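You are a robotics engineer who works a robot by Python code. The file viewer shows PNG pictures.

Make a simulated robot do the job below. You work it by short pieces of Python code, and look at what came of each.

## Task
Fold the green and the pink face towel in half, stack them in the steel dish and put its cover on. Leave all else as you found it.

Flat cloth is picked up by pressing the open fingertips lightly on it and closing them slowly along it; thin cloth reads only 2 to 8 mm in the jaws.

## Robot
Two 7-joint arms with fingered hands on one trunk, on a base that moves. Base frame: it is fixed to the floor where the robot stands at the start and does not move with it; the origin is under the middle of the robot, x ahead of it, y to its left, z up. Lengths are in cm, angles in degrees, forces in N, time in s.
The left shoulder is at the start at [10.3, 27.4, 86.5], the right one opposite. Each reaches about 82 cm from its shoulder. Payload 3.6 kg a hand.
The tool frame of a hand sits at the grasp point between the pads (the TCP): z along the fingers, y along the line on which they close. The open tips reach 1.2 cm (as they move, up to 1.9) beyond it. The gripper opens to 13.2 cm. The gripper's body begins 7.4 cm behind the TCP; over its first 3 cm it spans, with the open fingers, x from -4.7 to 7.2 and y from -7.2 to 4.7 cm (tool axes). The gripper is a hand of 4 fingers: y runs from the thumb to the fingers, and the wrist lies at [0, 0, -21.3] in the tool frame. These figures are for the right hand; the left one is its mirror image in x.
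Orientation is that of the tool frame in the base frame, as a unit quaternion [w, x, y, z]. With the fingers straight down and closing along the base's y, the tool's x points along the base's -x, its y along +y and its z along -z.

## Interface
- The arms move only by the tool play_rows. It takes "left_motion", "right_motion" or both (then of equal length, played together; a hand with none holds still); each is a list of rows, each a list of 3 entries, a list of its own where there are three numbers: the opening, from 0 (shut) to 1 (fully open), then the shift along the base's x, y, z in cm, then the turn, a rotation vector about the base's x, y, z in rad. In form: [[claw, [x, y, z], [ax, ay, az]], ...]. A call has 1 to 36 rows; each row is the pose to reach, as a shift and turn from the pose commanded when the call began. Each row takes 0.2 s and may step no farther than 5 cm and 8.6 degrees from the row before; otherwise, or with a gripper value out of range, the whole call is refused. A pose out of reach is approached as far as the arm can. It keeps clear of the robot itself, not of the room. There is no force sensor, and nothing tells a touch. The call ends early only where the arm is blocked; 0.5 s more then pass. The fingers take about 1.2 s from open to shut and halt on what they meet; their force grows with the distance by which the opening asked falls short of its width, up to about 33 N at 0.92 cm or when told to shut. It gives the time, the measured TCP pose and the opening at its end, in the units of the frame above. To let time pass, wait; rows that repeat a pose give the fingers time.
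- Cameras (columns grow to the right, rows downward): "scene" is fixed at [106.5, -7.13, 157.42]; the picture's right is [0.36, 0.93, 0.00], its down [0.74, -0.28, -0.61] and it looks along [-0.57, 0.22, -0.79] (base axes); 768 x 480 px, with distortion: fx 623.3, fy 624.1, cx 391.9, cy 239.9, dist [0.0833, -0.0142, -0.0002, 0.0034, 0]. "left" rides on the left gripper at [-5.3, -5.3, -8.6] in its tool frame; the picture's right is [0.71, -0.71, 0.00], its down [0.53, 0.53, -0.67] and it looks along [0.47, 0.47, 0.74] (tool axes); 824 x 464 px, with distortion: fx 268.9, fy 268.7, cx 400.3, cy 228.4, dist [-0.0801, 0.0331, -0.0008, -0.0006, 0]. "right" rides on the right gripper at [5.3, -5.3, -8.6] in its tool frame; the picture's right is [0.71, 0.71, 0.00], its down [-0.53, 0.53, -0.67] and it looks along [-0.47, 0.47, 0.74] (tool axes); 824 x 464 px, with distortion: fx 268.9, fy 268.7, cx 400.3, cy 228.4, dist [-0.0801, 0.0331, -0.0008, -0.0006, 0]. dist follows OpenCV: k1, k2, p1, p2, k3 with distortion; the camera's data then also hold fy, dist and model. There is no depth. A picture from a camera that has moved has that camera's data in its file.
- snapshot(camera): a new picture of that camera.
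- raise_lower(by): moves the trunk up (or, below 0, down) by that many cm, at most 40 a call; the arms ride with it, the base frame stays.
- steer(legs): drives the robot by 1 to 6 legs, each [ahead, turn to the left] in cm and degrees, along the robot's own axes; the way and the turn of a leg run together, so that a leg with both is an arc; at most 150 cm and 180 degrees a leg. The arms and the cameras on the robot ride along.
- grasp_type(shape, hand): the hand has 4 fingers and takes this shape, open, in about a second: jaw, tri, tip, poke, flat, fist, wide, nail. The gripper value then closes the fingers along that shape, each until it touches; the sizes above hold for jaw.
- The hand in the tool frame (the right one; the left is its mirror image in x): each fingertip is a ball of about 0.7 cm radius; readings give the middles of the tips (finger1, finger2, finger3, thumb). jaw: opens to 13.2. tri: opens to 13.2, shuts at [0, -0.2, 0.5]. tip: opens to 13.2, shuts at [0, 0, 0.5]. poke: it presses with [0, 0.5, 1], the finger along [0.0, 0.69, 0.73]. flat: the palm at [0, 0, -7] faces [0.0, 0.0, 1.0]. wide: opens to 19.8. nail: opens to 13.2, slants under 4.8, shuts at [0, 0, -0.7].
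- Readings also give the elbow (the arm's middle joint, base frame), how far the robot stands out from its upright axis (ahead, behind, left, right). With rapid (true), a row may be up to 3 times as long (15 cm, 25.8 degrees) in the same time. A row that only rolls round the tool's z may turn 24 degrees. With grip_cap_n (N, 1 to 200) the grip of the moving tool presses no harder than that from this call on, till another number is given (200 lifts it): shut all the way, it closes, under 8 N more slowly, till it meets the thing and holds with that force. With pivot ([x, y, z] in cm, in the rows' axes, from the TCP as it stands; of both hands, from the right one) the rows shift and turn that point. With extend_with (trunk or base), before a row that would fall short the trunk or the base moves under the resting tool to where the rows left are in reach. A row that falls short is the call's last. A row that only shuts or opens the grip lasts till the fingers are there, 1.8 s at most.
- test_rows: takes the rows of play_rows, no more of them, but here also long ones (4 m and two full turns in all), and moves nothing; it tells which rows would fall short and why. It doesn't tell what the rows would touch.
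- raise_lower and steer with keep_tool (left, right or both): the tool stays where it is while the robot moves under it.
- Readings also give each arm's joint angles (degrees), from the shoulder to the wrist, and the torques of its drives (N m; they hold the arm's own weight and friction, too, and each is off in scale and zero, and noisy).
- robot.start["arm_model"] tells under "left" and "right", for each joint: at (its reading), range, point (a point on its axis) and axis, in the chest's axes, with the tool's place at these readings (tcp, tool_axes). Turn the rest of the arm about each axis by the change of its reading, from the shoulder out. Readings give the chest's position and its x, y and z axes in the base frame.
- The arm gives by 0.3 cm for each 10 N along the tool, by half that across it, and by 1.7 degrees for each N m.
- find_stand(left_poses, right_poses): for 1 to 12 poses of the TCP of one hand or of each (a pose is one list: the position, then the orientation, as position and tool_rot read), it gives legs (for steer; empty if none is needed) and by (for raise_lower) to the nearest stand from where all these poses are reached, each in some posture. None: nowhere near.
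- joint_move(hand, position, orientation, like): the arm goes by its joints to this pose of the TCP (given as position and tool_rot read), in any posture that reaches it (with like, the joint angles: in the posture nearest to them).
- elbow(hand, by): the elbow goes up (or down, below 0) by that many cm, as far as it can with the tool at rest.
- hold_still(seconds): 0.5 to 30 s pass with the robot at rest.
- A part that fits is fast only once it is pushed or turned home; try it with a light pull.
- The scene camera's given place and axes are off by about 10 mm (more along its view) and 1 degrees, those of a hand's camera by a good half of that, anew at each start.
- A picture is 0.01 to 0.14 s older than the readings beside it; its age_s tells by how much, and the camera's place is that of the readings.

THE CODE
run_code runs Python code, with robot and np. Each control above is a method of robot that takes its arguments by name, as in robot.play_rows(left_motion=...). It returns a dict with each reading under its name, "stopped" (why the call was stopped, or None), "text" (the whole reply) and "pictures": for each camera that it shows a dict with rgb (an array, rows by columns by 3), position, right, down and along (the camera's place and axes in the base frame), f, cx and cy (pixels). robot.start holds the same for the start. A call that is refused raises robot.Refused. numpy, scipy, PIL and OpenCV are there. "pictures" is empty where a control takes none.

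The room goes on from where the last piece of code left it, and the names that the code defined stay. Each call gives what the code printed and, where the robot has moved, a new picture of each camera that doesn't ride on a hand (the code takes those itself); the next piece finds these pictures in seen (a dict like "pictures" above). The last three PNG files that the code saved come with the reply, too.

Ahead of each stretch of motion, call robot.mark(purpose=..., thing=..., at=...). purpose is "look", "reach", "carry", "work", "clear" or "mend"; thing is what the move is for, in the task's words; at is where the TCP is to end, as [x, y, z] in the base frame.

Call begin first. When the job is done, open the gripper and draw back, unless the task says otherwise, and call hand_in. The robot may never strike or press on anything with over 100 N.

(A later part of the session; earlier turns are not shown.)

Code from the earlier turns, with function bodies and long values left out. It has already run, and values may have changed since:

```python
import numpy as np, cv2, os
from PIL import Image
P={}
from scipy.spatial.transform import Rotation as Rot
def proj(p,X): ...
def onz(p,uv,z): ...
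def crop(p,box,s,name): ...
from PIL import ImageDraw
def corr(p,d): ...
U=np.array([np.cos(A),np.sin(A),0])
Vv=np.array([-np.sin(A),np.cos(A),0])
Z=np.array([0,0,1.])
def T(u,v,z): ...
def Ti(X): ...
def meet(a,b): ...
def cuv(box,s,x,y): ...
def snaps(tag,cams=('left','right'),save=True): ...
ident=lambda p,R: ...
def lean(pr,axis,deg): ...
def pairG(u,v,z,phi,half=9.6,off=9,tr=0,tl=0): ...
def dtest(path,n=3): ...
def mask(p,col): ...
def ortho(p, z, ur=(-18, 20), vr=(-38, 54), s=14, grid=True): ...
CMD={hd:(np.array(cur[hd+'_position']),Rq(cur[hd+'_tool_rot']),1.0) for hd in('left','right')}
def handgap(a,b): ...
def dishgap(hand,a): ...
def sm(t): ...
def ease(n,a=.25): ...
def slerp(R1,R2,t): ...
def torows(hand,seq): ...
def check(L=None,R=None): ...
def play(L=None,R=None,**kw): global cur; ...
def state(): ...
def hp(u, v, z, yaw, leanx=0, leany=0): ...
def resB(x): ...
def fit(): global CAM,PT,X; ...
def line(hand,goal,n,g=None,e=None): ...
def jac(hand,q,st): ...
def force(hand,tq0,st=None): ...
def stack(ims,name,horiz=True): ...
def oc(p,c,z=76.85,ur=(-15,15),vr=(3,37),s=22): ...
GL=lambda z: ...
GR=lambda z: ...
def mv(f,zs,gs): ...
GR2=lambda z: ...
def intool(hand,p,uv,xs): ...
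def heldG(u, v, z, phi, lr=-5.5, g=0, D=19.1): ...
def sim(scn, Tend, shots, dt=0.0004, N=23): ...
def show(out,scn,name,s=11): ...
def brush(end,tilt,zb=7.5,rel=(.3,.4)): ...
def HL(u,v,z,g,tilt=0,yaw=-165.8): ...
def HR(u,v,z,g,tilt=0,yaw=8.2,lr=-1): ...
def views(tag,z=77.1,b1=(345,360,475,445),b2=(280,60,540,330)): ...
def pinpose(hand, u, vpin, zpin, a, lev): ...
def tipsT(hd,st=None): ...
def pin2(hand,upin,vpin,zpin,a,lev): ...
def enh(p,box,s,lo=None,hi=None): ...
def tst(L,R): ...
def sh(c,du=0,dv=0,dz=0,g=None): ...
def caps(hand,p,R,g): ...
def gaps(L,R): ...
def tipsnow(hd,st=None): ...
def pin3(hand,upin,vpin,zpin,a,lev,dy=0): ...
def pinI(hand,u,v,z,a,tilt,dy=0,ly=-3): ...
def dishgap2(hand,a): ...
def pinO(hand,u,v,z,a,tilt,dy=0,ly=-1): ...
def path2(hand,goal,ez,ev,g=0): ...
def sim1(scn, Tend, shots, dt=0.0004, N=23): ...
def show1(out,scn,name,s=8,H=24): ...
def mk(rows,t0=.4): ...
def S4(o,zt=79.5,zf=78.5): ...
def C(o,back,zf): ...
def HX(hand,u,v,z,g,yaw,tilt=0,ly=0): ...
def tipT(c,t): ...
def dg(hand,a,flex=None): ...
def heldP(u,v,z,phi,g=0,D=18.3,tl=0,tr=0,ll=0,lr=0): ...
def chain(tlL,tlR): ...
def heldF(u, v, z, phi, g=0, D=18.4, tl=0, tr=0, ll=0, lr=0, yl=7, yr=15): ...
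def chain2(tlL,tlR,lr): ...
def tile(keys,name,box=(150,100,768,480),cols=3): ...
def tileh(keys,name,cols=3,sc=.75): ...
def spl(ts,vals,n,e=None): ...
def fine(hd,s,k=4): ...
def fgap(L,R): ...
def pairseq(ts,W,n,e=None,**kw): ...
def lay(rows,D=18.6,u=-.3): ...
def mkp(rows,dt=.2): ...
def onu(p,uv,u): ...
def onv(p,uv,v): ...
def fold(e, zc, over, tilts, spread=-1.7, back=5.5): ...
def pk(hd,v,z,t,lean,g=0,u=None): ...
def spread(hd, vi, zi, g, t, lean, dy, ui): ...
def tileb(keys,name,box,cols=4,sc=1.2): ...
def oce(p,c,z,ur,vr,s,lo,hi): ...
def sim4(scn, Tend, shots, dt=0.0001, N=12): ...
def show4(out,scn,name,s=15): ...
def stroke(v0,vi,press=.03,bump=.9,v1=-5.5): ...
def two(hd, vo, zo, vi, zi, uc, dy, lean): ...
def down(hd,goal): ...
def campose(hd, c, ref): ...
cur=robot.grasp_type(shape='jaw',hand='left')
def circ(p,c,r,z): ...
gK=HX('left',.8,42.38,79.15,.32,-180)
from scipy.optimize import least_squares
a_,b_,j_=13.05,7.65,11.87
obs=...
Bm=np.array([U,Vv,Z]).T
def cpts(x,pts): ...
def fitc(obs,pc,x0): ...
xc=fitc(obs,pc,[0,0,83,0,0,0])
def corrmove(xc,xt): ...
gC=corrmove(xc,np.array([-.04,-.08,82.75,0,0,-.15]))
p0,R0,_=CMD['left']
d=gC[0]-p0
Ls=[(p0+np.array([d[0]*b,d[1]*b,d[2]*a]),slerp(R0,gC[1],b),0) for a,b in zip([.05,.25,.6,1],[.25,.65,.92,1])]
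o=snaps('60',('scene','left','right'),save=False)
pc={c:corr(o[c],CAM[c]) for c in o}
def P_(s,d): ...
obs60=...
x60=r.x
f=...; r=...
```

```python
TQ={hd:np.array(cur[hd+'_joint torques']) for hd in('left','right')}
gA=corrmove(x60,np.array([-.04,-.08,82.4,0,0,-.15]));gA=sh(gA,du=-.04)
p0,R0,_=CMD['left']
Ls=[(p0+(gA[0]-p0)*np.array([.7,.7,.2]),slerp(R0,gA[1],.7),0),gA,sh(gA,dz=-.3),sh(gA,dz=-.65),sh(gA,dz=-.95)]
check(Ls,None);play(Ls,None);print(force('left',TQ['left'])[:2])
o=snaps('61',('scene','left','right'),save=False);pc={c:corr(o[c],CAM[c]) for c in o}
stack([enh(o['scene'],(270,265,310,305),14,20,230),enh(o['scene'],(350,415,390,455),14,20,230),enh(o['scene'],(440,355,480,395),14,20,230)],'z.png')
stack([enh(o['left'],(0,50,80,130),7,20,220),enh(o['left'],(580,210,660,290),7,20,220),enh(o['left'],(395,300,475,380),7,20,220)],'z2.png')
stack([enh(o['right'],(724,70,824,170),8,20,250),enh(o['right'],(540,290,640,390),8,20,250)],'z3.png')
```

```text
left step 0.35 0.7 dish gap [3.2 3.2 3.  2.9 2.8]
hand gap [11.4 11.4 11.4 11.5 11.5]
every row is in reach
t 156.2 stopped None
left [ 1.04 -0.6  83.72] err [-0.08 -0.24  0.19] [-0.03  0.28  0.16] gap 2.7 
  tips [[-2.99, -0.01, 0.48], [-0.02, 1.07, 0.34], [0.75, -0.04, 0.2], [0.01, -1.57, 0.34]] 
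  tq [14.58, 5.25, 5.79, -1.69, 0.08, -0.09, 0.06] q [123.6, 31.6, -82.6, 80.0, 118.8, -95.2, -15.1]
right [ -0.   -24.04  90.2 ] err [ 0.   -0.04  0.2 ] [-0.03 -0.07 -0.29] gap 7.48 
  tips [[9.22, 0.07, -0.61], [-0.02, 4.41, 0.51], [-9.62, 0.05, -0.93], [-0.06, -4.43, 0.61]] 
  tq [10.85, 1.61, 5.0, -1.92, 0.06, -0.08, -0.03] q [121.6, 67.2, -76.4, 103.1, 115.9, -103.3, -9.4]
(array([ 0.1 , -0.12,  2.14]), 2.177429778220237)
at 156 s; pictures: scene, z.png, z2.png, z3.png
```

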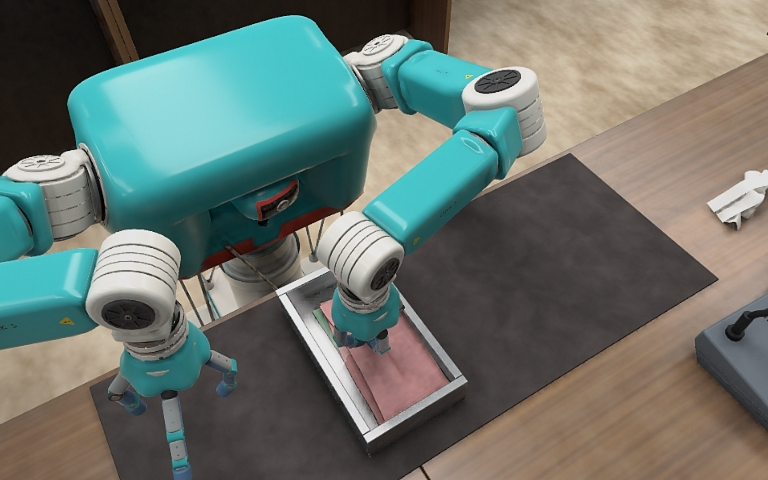

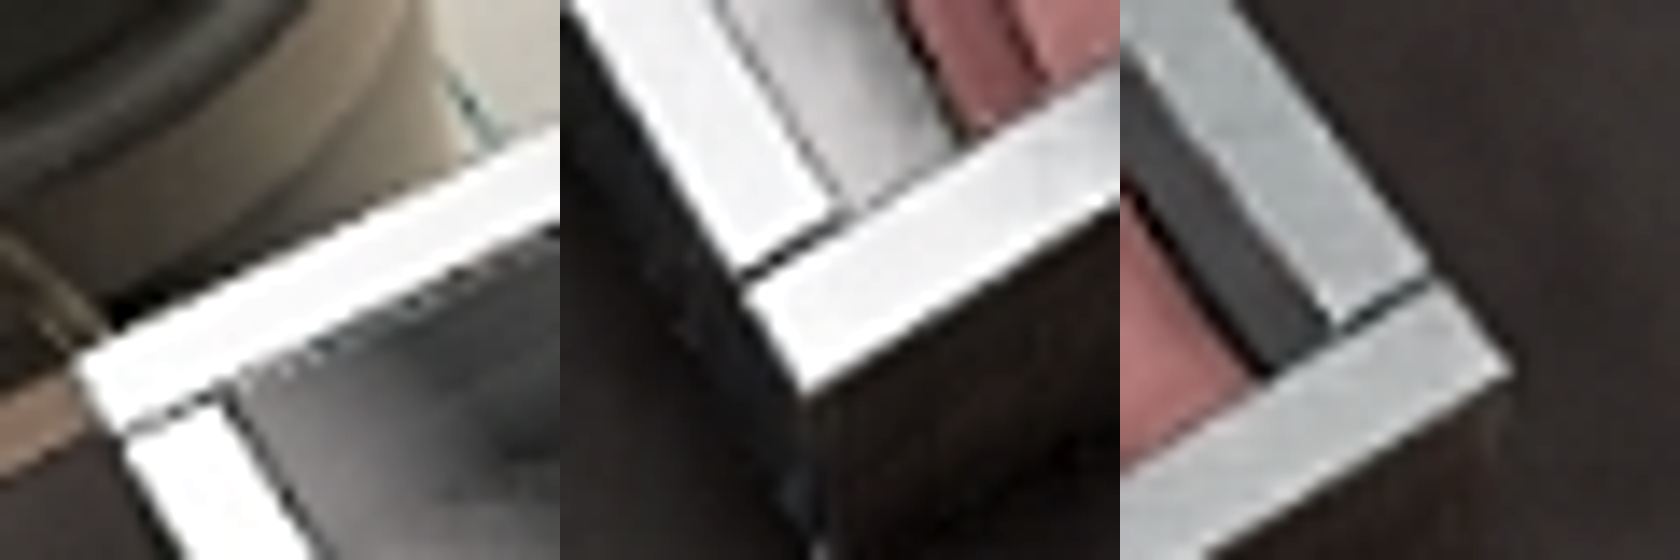

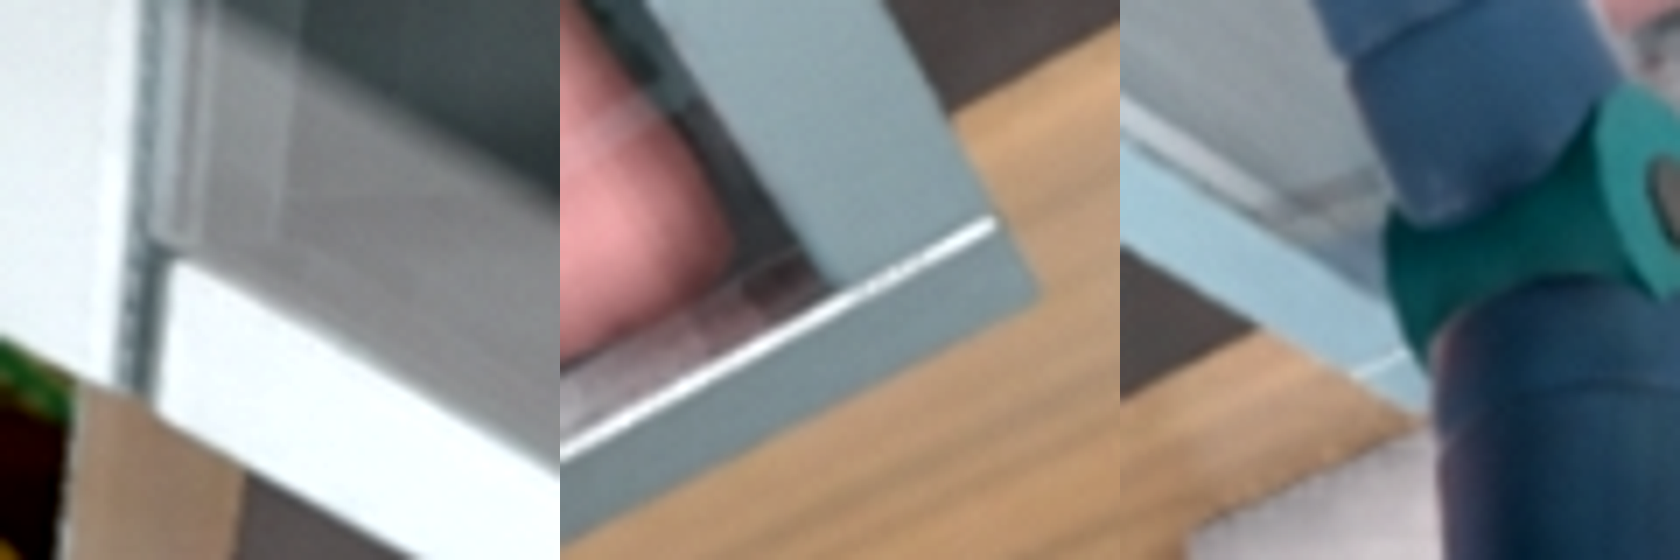

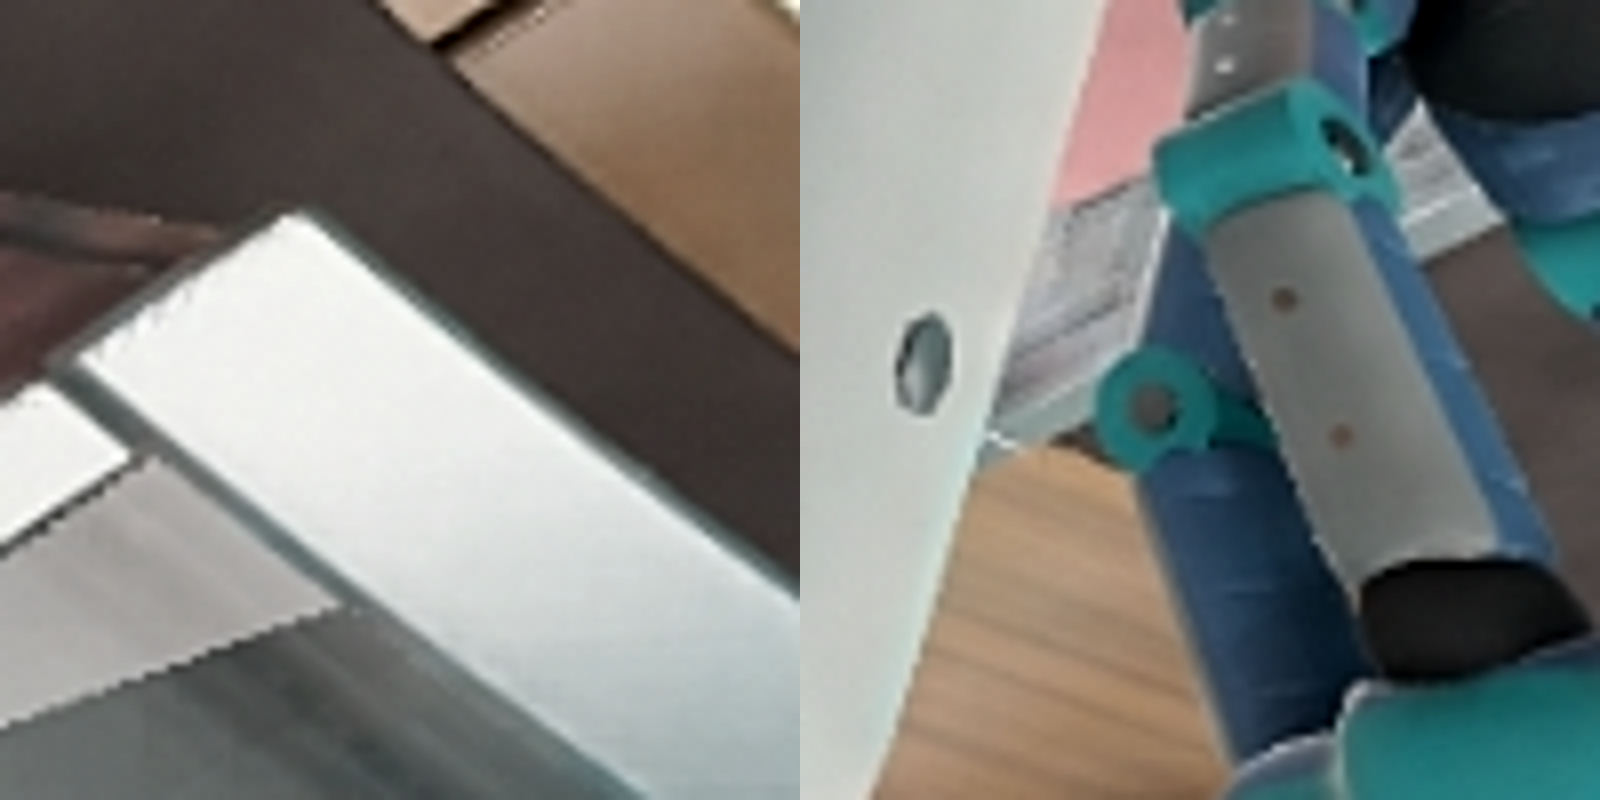

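```python
obs61=[('scene',cuv((270,265),14,72,365),(-1,-1,0)),('scene',cuv((270,265),14,118,436),(-1,-1,1)),('scene',cuv((350,415),14,244,398),(1,-1,0)),('scene',cuv((350,415),14,183,288),(1,-1,1)),
('scene',cuv((440,355),14,395,372),(1,1,0)),('scene',cuv((440,355),14,318,280),(1,1,1)),
('left',cuv((580,210),7,482,298),(1,1,0)),('left',cuv((580,210),7,440,226),(1,1,1)),('left',cuv((0,50),7,97,388),(-1,-1,1)),('left',cuv((395,300),7,236,381),(1,-1,1)),
('right',cuv((724,70),8,296,212),(-1,-1,0)),('right',cuv((724,70),8,78,358),(-1,-1,1))]
f=lambda x:np.concatenate([proj(pc[c],cpts(x,[P_(s,x60[6:9])]))[0]-np.array(q) for c,q,s in obs61])
r=least_squares(f,x60[:6]);x61=r.x;print(r.x.round(2),r.fun.round(1))
print([Ti(q).round(2) for q in cpts(x61,[(-a_,-b_,0),(a_,-b_,0),(a_,b_,0),(-a_,b_,0)])])
stack([enh(P['right57'],(590,70,824,210),4,20,250),enh(o['right'],(590,70,824,210),4,20,250)],'z.png')
```

```text
[-0.16 -0.09 81.71  0.17 -0.11  0.18] [ 0.  -1.2 -0.1 -1.3  0.6 -1.3  0.7 -0.6  0.9 -1.7  1.7 -1.4 -0.8  0.5
 -0.8  0.2  1.9  1.9 -1.4 -0.2  1.6 -0.1  1.5 -0. ]
[array([-13.19,  -7.78,  81.66]), array([12.91, -7.7 , 81.71]), array([12.86,  7.6 , 81.75]), array([-13.24,   7.52,  81.7 ])]
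at 156 s; pictures: z.png
```

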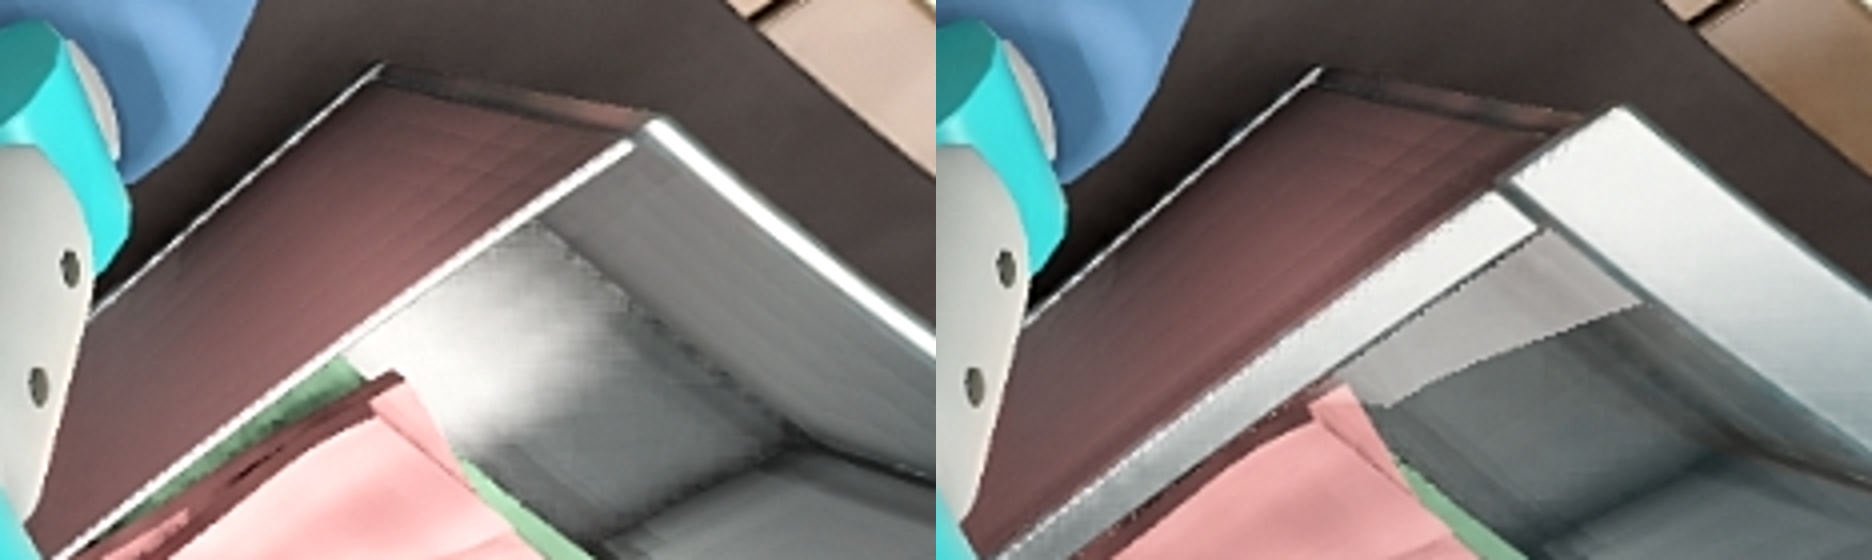

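```python
c=CMD['left']
gE=HX('left',-8,22,94,1,-180)
robot.mark(purpose='clear',thing='cover',at=list(map(float,gE[0])))
u0,v0,z0=Ti(c[0]);n=11;e=ease(n,.3)
a=spl([0,.14,.35,1],[(u0,v0,z0),(u0-.2,v0+.2,z0+4),(u0-2,v0+4.5,z0+8),(-8,22,94)],n,e)
Ls=[sh(c,g=.58)]+[(T(*q),slerp(c[1],gE[1],sm((t-.15)/.85)),.58+.42*sm((t-.2)/.6)) for q,t in zip(a,e)]
check(Ls,None);play(Ls,None)
o=snaps('62',('scene','left','right'),save=False);pc={c:corr(o[c],CAM[c]) for c in o}
crop(o['scene'],(270,230,490,470),5,'z.png')
stack([Image.fromarray(o['left']['rgb']),Image.fromarray(o['right']['rgb'])],'hands.png',False)
stack([Image.fromarray(P['scene']['rgb']),Image.fromarray(o['scene']['rgb'])],'cmp.png')
```

```text
left step 3.77 34.0 dish gap [1.8 2.6 4.3 7.  9.  9.  9.  9.  9.  9.  9.  9. ]
hand gap [11.5 11.4 11.3 11.9 14.1 16.4 16.9 22.3 26.9 29.4 31.7 32.9]
left hand would fall short: row 12 (row 12: joint 6, 7 at its end (1 is at the shoulder); short by 1.3 cm and 1.0 degrees; another posture of the arm reaches the last pose; with extend_with the robot looks for a place from which the rows are in reach)
Traceback (most recent call last):
  File "code178", line 7, in <module>
    check(Ls,None);play(Ls,None)
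                   ~~~~^^^^^^^^^
  File "code17", line 61, in play
    cur=robot.play_rows(**kw)
Refused: row 5 steps farther than a row can; nothing moved
at 156 s; pictures: scene
```

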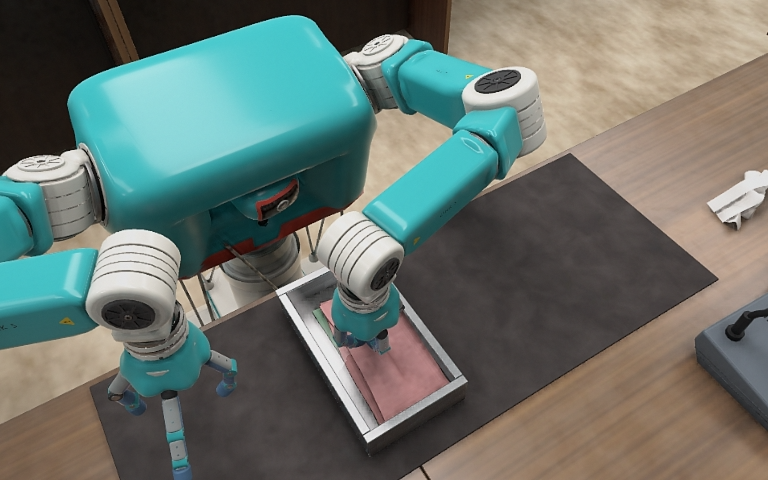

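```python
print(CMD['left'][1].as_matrix().round(2));print(gE[1].as_matrix().round(2));print(gK[1].as_matrix().round(2))
print([round(np.degrees((s[1]*CMD['left'][1].inv()).magnitude()),1) for s in Ls]);print([round(s[2],2) for s in Ls]);print(e,type(c),c[2] if isinstance(c,tuple) else c)
print(cur['left_tool_rot'],cur['time'])
```

```text
[[ 0.98  0.18 -0.12]
 [ 0.19 -0.98  0.05]
 [-0.11 -0.07 -0.99]]
[[-0.92 -0.37  0.11]
 [-0.37  0.93 -0.03]
 [-0.09 -0.07 -0.99]]
[[ 0.99  0.11 -0.03]
 [ 0.11 -0.99  0.07]
 [-0.02 -0.08 -1.  ]]
[np.float64(0.0), np.float64(0.0), np.float64(0.0), np.float64(2.4), np.float64(18.7), np.float64(46.1), np.float64(79.3), np.float64(113.2), np.float64(142.8), np.float64(161.6), np.float64(167.8), np.float64(168.7)]
[0.58, np.float64(0.58), np.float64(0.58), np.float64(0.58), np.float64(0.63), np.float64(0.73), np.float64(0.85), np.float64(0.95), np.float64(1.0), np.float64(1.0), np.float64(1.0), np.float64(1.0)]
[0.03 0.11 0.21 0.33 0.44 0.56 0.67 0.79 0.89 0.97 1.  ] <class 'tuple'> 0
[-0.03, 0.993, 0.093, -0.059] 156.2
at 156 s; pictures: none, as the robot has not moved
```

```python
R0=Rot.from_matrix(np.diag([-1.,1,-1]));print(HX('left',0,0,0,0,-180)[1].as_matrix().round(2))
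c=CMD['left']
Ls=[sh(c,g=.58)]+[(T(*q),c[1],.58+.42*sm((t-.2)/.6)) for q,t in zip(a,e)]
check(Ls,None)
assert robot.test_rows(left_motion=torows('left',Ls))['text'].startswith('every')
robot.mark(purpose='clear',thing='cover',at=list(map(float,Ls[-1][0])))
play(Ls,None)
o=snaps('62',('scene','left','right'),save=False);pc={k:corr(o[k],CAM[k]) for k in o}
crop(o['scene'],(270,230,490,470),5,'z.png')
stack([Image.fromarray(o['left']['rgb']),Image.fromarray(o['right']['rgb'])],'hands.png',False)
stack([Image.fromarray(P['scene']['rgb']),Image.fromarray(o['scene']['rgb'])],'cmp.png')
```

```text
[[ 0.98  0.19  0.  ]
 [ 0.19 -0.98  0.  ]
 [ 0.    0.   -1.  ]]
left step 3.77 0.0 dish gap [1.8 2.6 4.3 7.  9.  9.  9.  9.  9.  9.  9.  9. ]
hand gap [11.5 11.4 11.3 12.  14.7 17.5 20.3 23.1 26.2 29.6 32.  33.2]
every row is in reach
t 160.1 stopped None
left [-8.11 22.   94.01] err [-0.1  -0.02  0.01] [-0.02  0.16  0.27] gap 13.22 
  tips [[-7.32, -0.03, 0.58], [-0.06, 7.21, 0.61], [7.27, 0.02, 0.63], [0.01, -7.22, 0.52]] 
  tq [9.58, -0.48, 4.54, -2.57, 0.1, -0.17, 0.07] q [128.0, 75.6, -74.6, 112.4, 131.2, -107.9, -18.5]
right [  0.02 -24.02  90.22] err [ 0.02 -0.02  0.22] [-0.03 -0.07 -0.29] gap 7.48 
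  tips [[9.22, 0.07, -0.61], [-0.02, 4.41, 0.51], [-9.62, 0.05, -0.93], [-0.06, -4.43, 0.61]] 
  tq [11.03, 1.41, 4.88, -1.96, 0.09, -0.04, 0.01] q [121.6, 67.1, -76.4, 103.0, 115.9, -103.4, -9.4]
at 160 s; pictures: scene, z.png, hands.png, cmp.png
```

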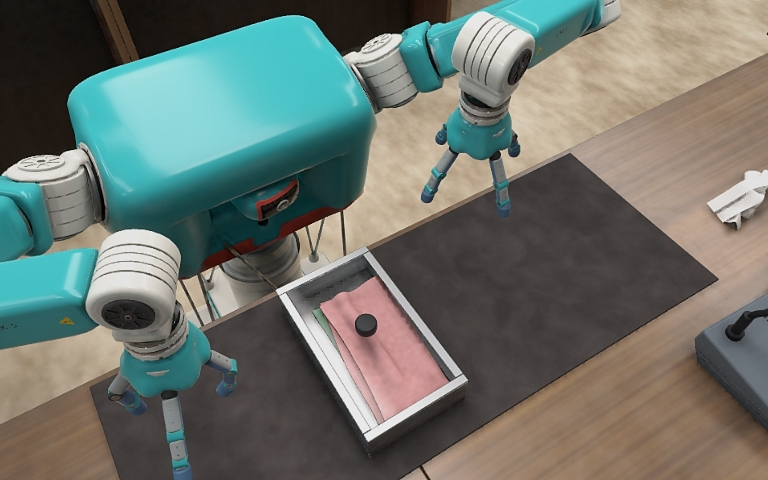

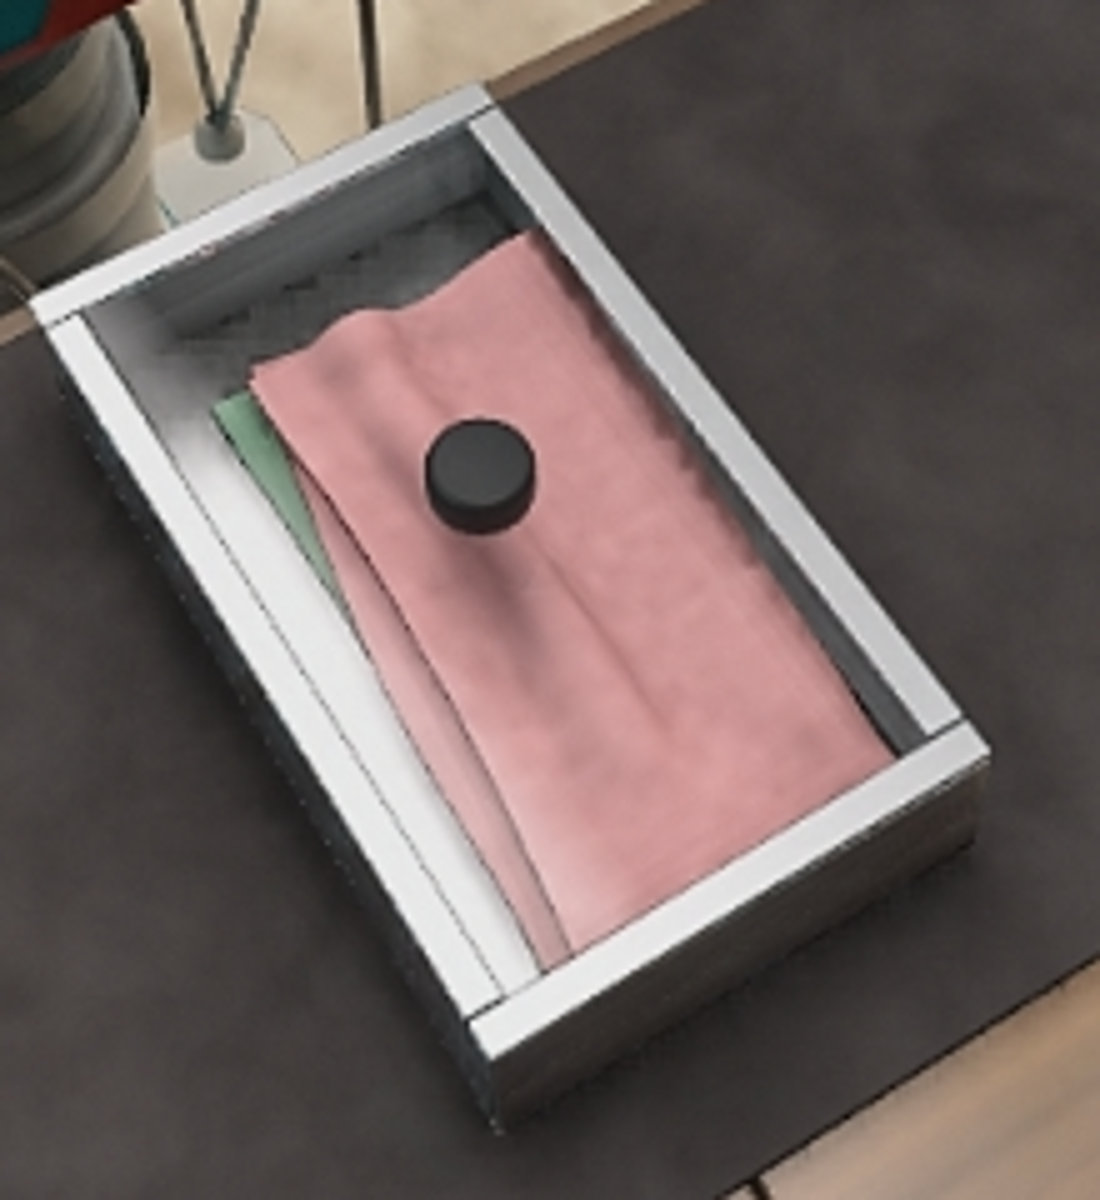

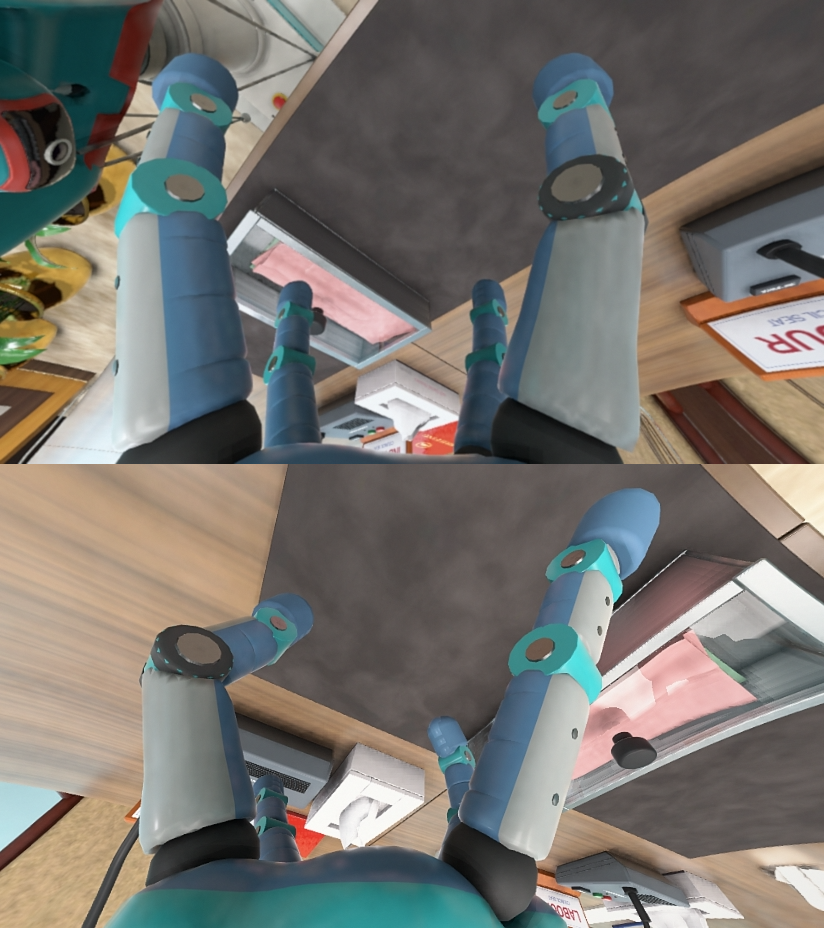

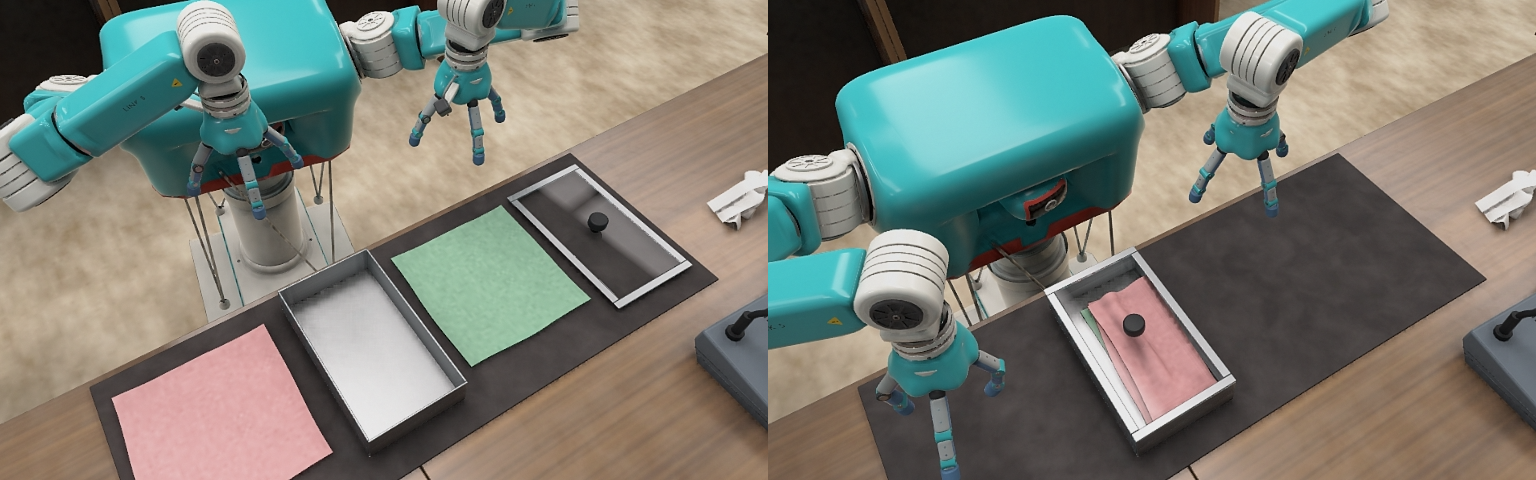

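```python
ims=[]
for k,box,s in(('scene',(265,235,480,460),4),('right',(720,70,824,170),9)):
    im=enh(o[k],box,s,20,240);dr=ImageDraw.Draw(im)
    cs=[(-1,-1,0),(1,-1,0),(1,1,0),(-1,1,0),(-1,-1,0)];pts=cpts(x61,[P_(q,x60[6:9]) for q in cs]);pts=np.concatenate([np.linspace(p,q,30) for p,q in zip(pts,pts[1:])])
    dr.line([tuple(q) for q in (proj(pc[k],pts)-np.array(box[:2])+.5)*s-.5],fill='yellow');ims.append(im)
stack(ims,'z.png')
obs62=[('scene',cuv((270,230),5,28,301),(-1,-1,0)),('scene',cuv((270,230),5,492,1058),(1,-1,0)),('scene',cuv((270,230),5,992,752),(1,1,0)),('scene',cuv((270,230),5,480,83),(-1,1,0)),
('right',(761.5,95),(-1,-1,0)),('left',(432,328),(1,1,0)),('left',(251,208),(-1,1,0)),('left',(359,369),(1,-1,0))]
r=least_squares(lambda x:np.concatenate([proj(pc[k],cpts(x,[P_(s,x60[6:9])]))[0]-np.array(q) for k,q,s in obs62]),x61);print(r.x.round(2),r.fun.round(1))
stack([enh(o['left'],(215,170,450,385),4,20,220)],'z2.png')
df=np.abs(o['scene']['rgb'].astype(int)-P['scene']['rgb'].astype(int)).max(2);Image.fromarray(np.clip(df*4,0,255).astype(np.uint8)).save('z3.png')
```

```text
[-0.22 -0.05 81.44 -1.2  -0.04  0.37] [-0.5 -0.3  0.1  0.2  0.5  0.2 -0.1 -0.2  0.  -0.5  0.3  0.1  0.4  0.2
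  0.4  0.1]
at 160 s; pictures: z.png, z2.png, z3.png
```

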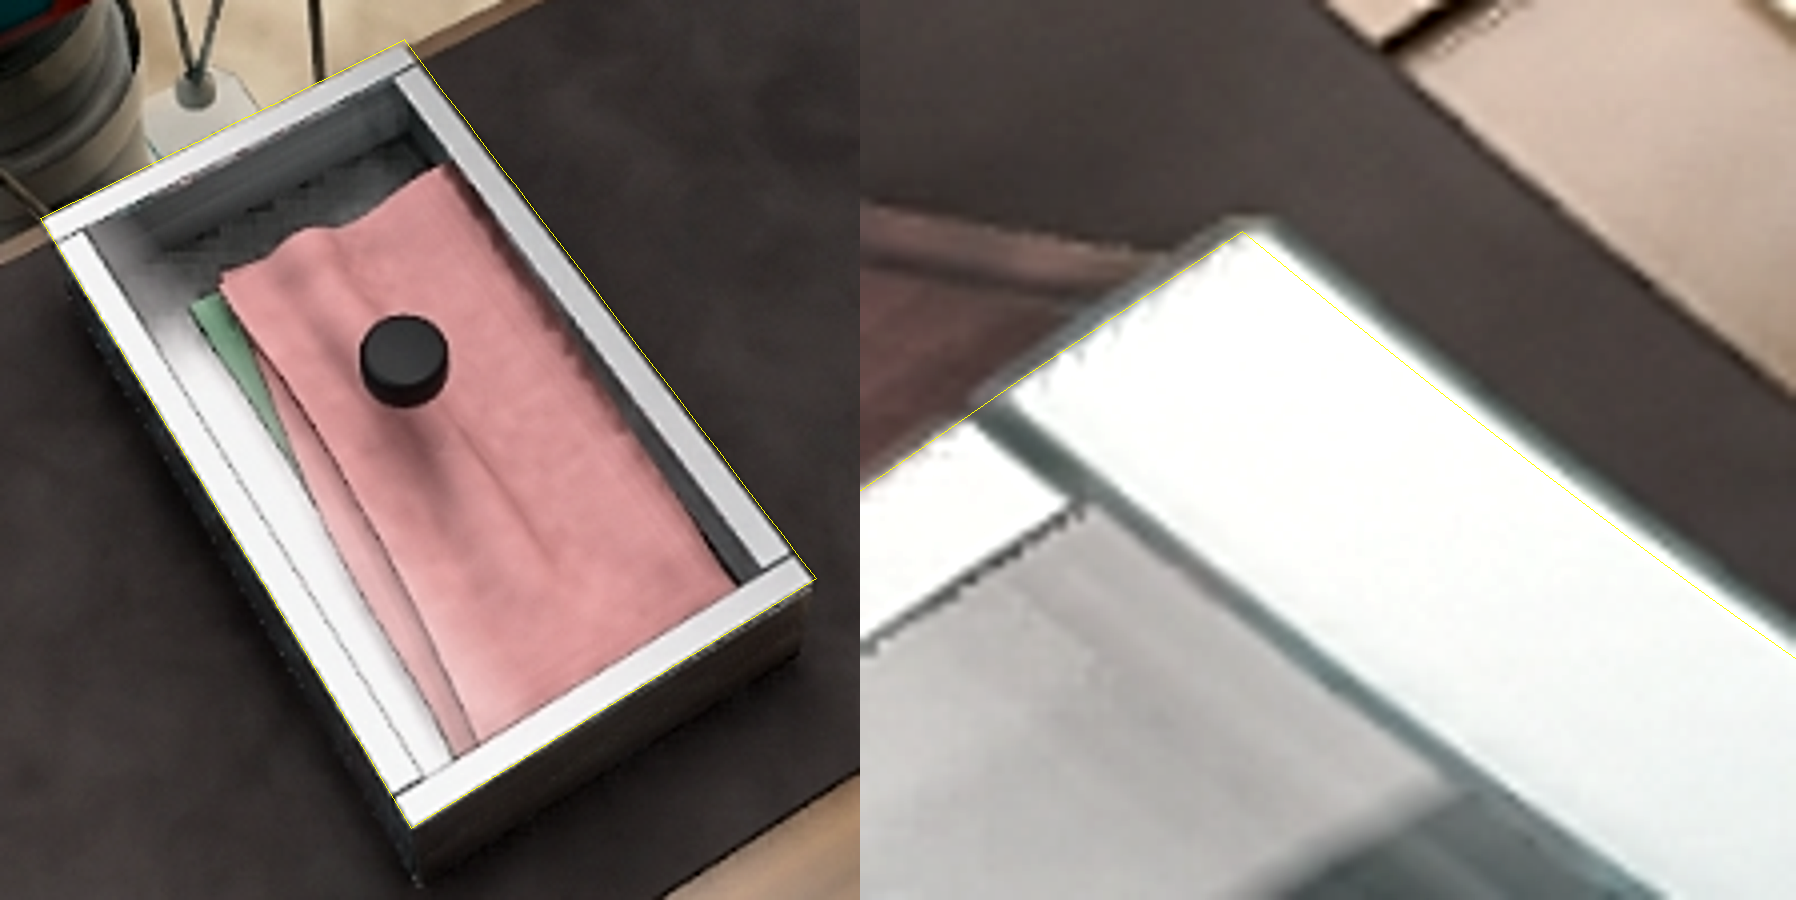

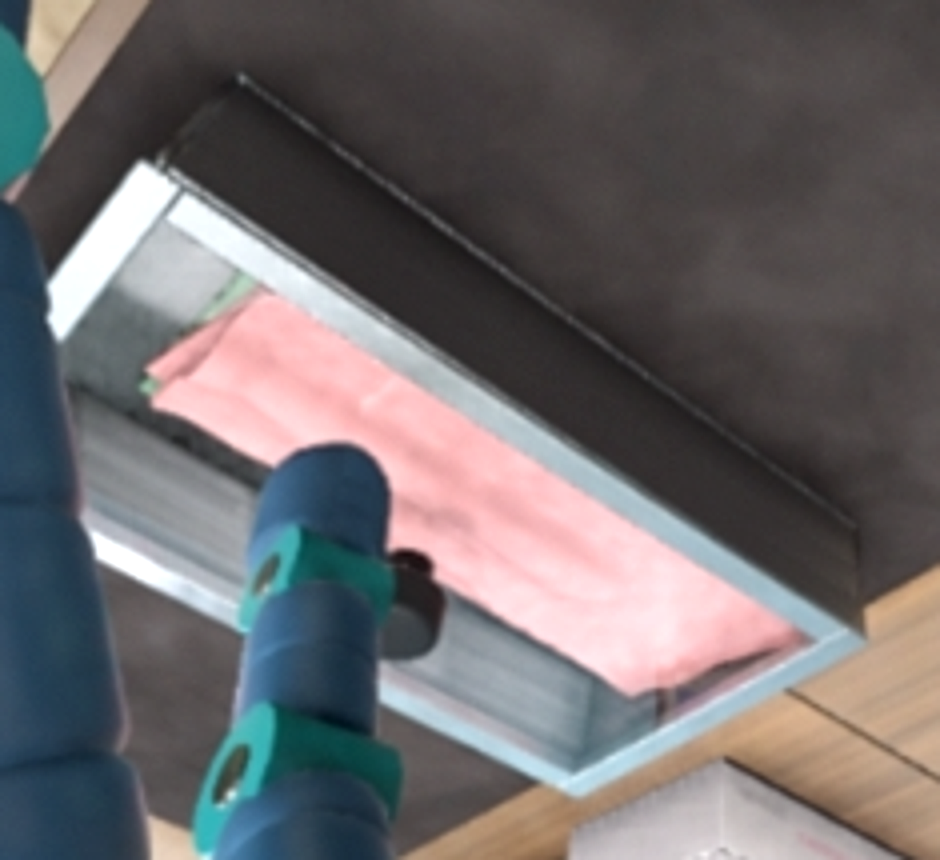

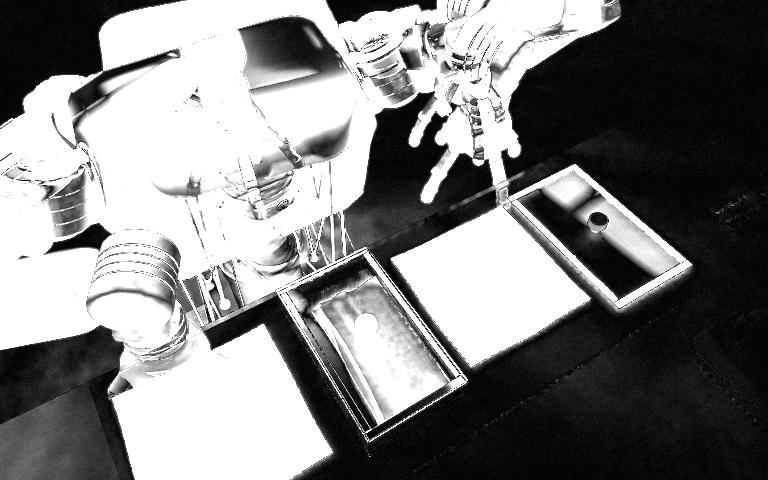

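```python
def lz(p,box,s,lo,hi):
    im=Image.fromarray(p['rgb']).crop(box);im=im.resize((im.width*s,im.height*s),Image.LANCZOS);return Image.fromarray(np.clip((np.array(im).astype(float)-lo)*255/(hi-lo),0,255).astype(np.uint8))
stack([lz(o['left'],(235,185,295,245),14,20,200),lz(o['left'],(385,285,445,345),14,20,200)],'z.png')
stack([lz(P['scene61'],(440,360,480,400),14,10,200),lz(o['scene'],(440,360,480,400),14,10,200),lz(P['scene57'],(440,360,480,400),14,10,200)],'z2.png')
stack([lz(P['scene61'],(350,420,390,460),14,10,200),lz(o['scene'],(350,420,390,460),14,10,200),lz(P['scene57'],(350,420,390,460),14,10,200)],'z3.png')
print(Ti(pc['left']['position']),Ti(pc['scene']['position']),Ti(pc['right']['position']))
```

```text
[-12.19  26.93 102.82] [ 38.44 -19.97 156.65] [ -7.2  -26.42  99.4 ]
at 160 s; pictures: z.png, z2.png, z3.png
```

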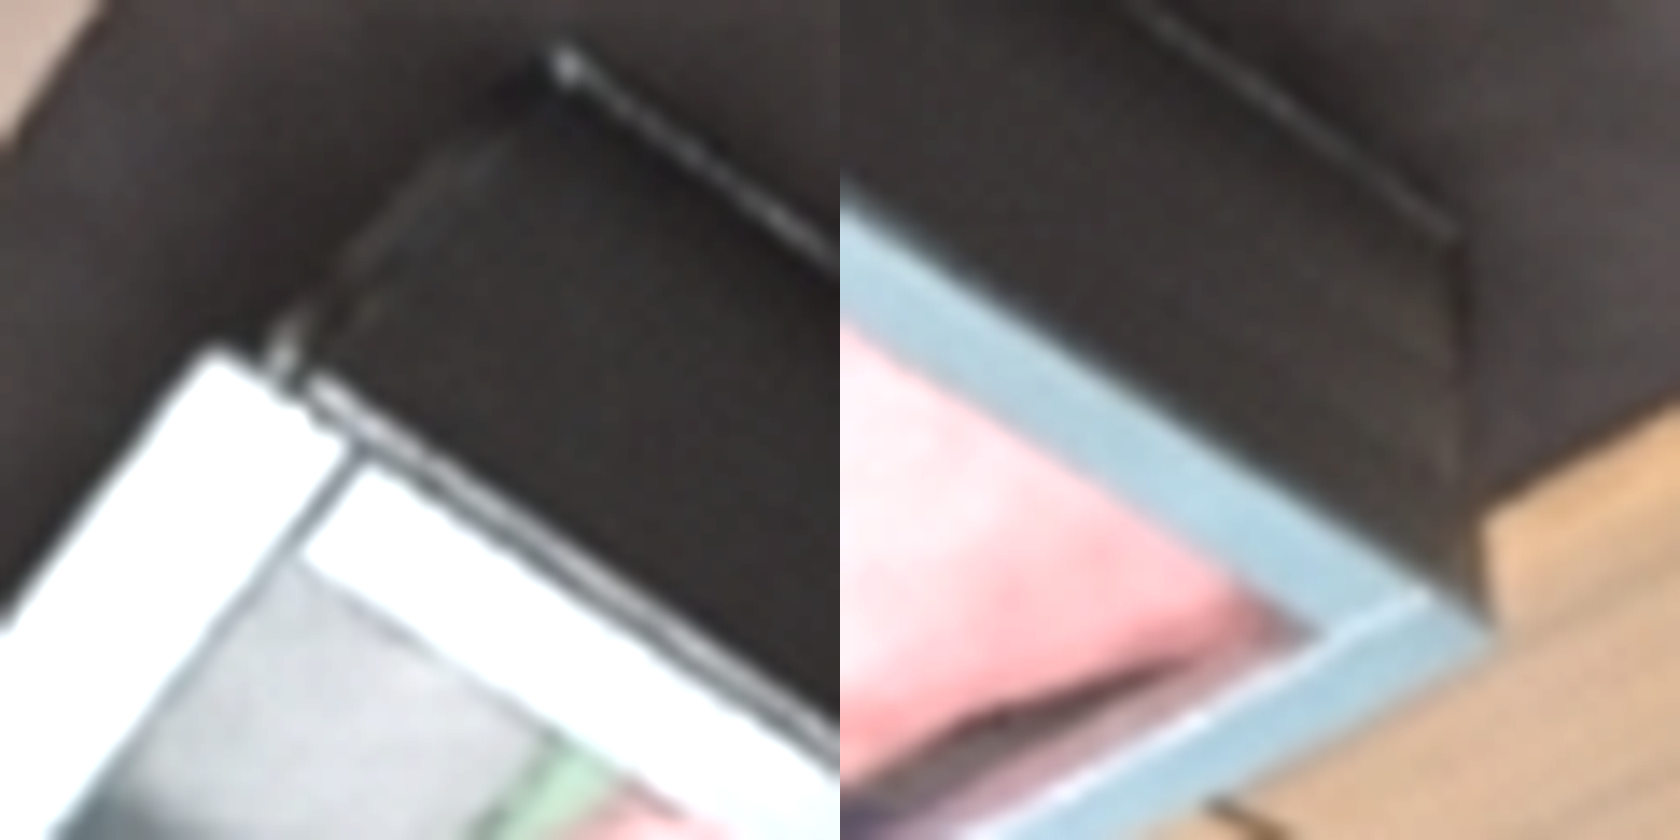

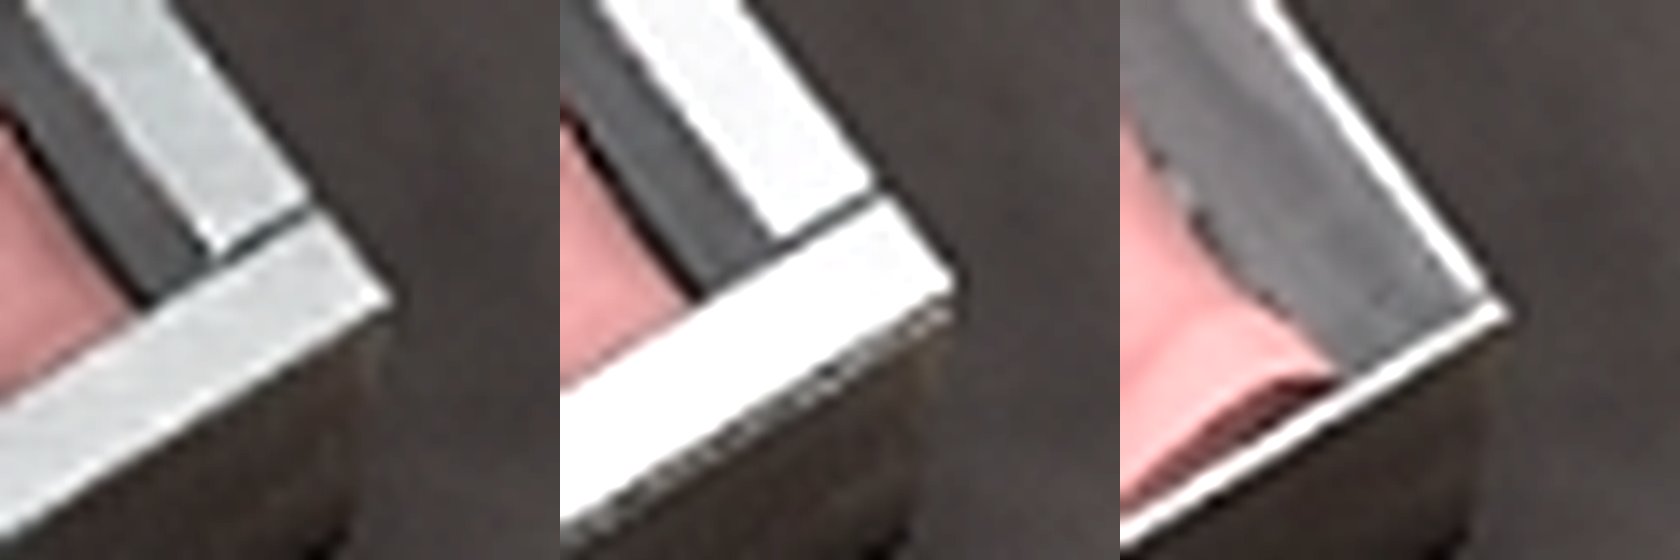

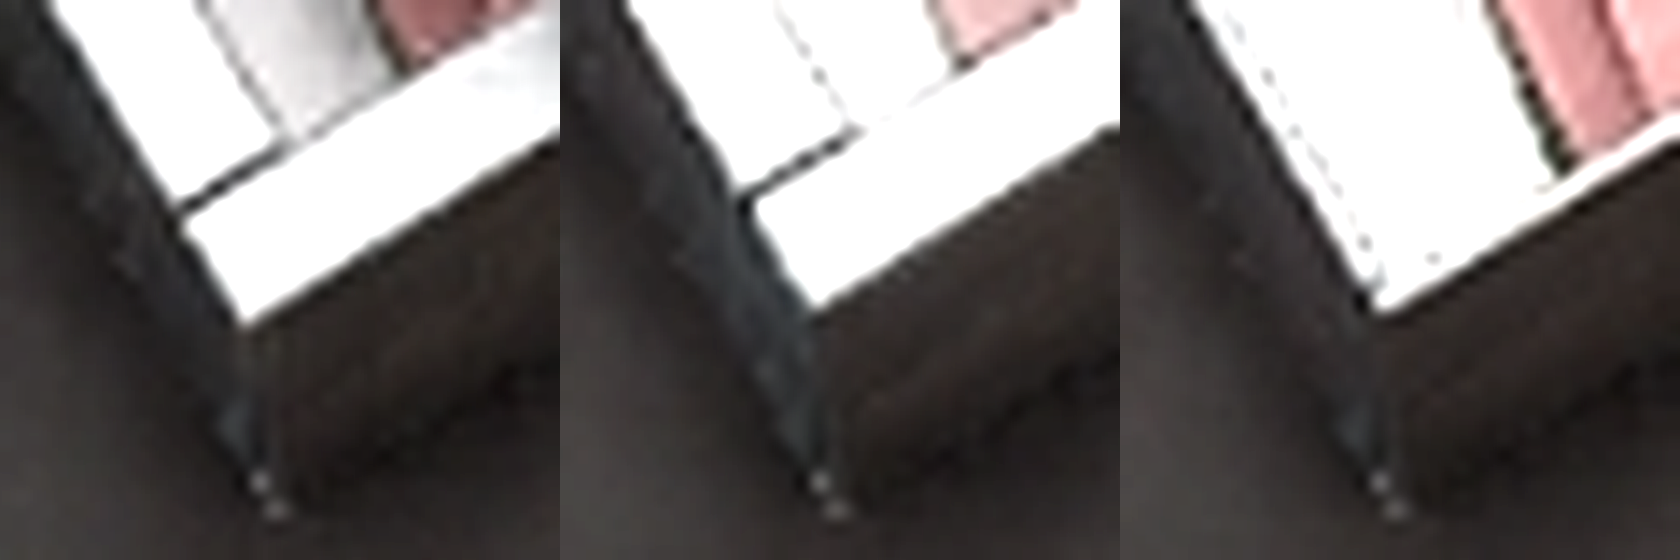

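```python
from scipy.ndimage import map_coordinates
import matplotlib
def prof(p,raw,A,B,nrm,rng,n=60):
    # mean brightness across the edge A-B, as a function of a shift along nrm (cm)
    g=raw['rgb'].astype(float).mean(2);out=[]
    for s in rng:
        q=proj(p,np.linspace(A,B,n)+nrm*s);out.append(map_coordinates(g,[q[:,1],q[:,0]],order=3).mean())
    return np.array(out)
rng=np.arange(-1.5,1.0,.05)
def show(name,y): print(name,' '.join('%d'%k for k in y))
print('shift',' '.join('%.2f'%k for k in rng))
for u0,u1 in((-11,-7),(-3,3),(7,11)):
    show(f'left +v rim level u{u0}',prof(pc['left'],o['left'],T(u0,7.37,81.33),T(u1,7.37,81.33),Vv,rng))
    show(f'left +v base      u{u0}',prof(pc['left'],o['left'],T(u0,7.37,76.4),T(u1,7.37,76.4),Vv,rng))
    show(f'scene62 +v        u{u0}',prof(pc['scene'],o['scene'],T(u0,7.37,81.33),T(u1,7.37,81.33),Vv,rng))
    show(f'scene57 +v        u{u0}',prof(pc['scene'],P['scene57'],T(u0,7.37,81.33),T(u1,7.37,81.33),Vv,rng))
```

```text
Traceback (most recent call last):
  File "code183", line 2, in <module>
    import matplotlib
ModuleNotFoundError: No module named 'matplotlib'
at 160 s; pictures: none, as the robot has not moved
```

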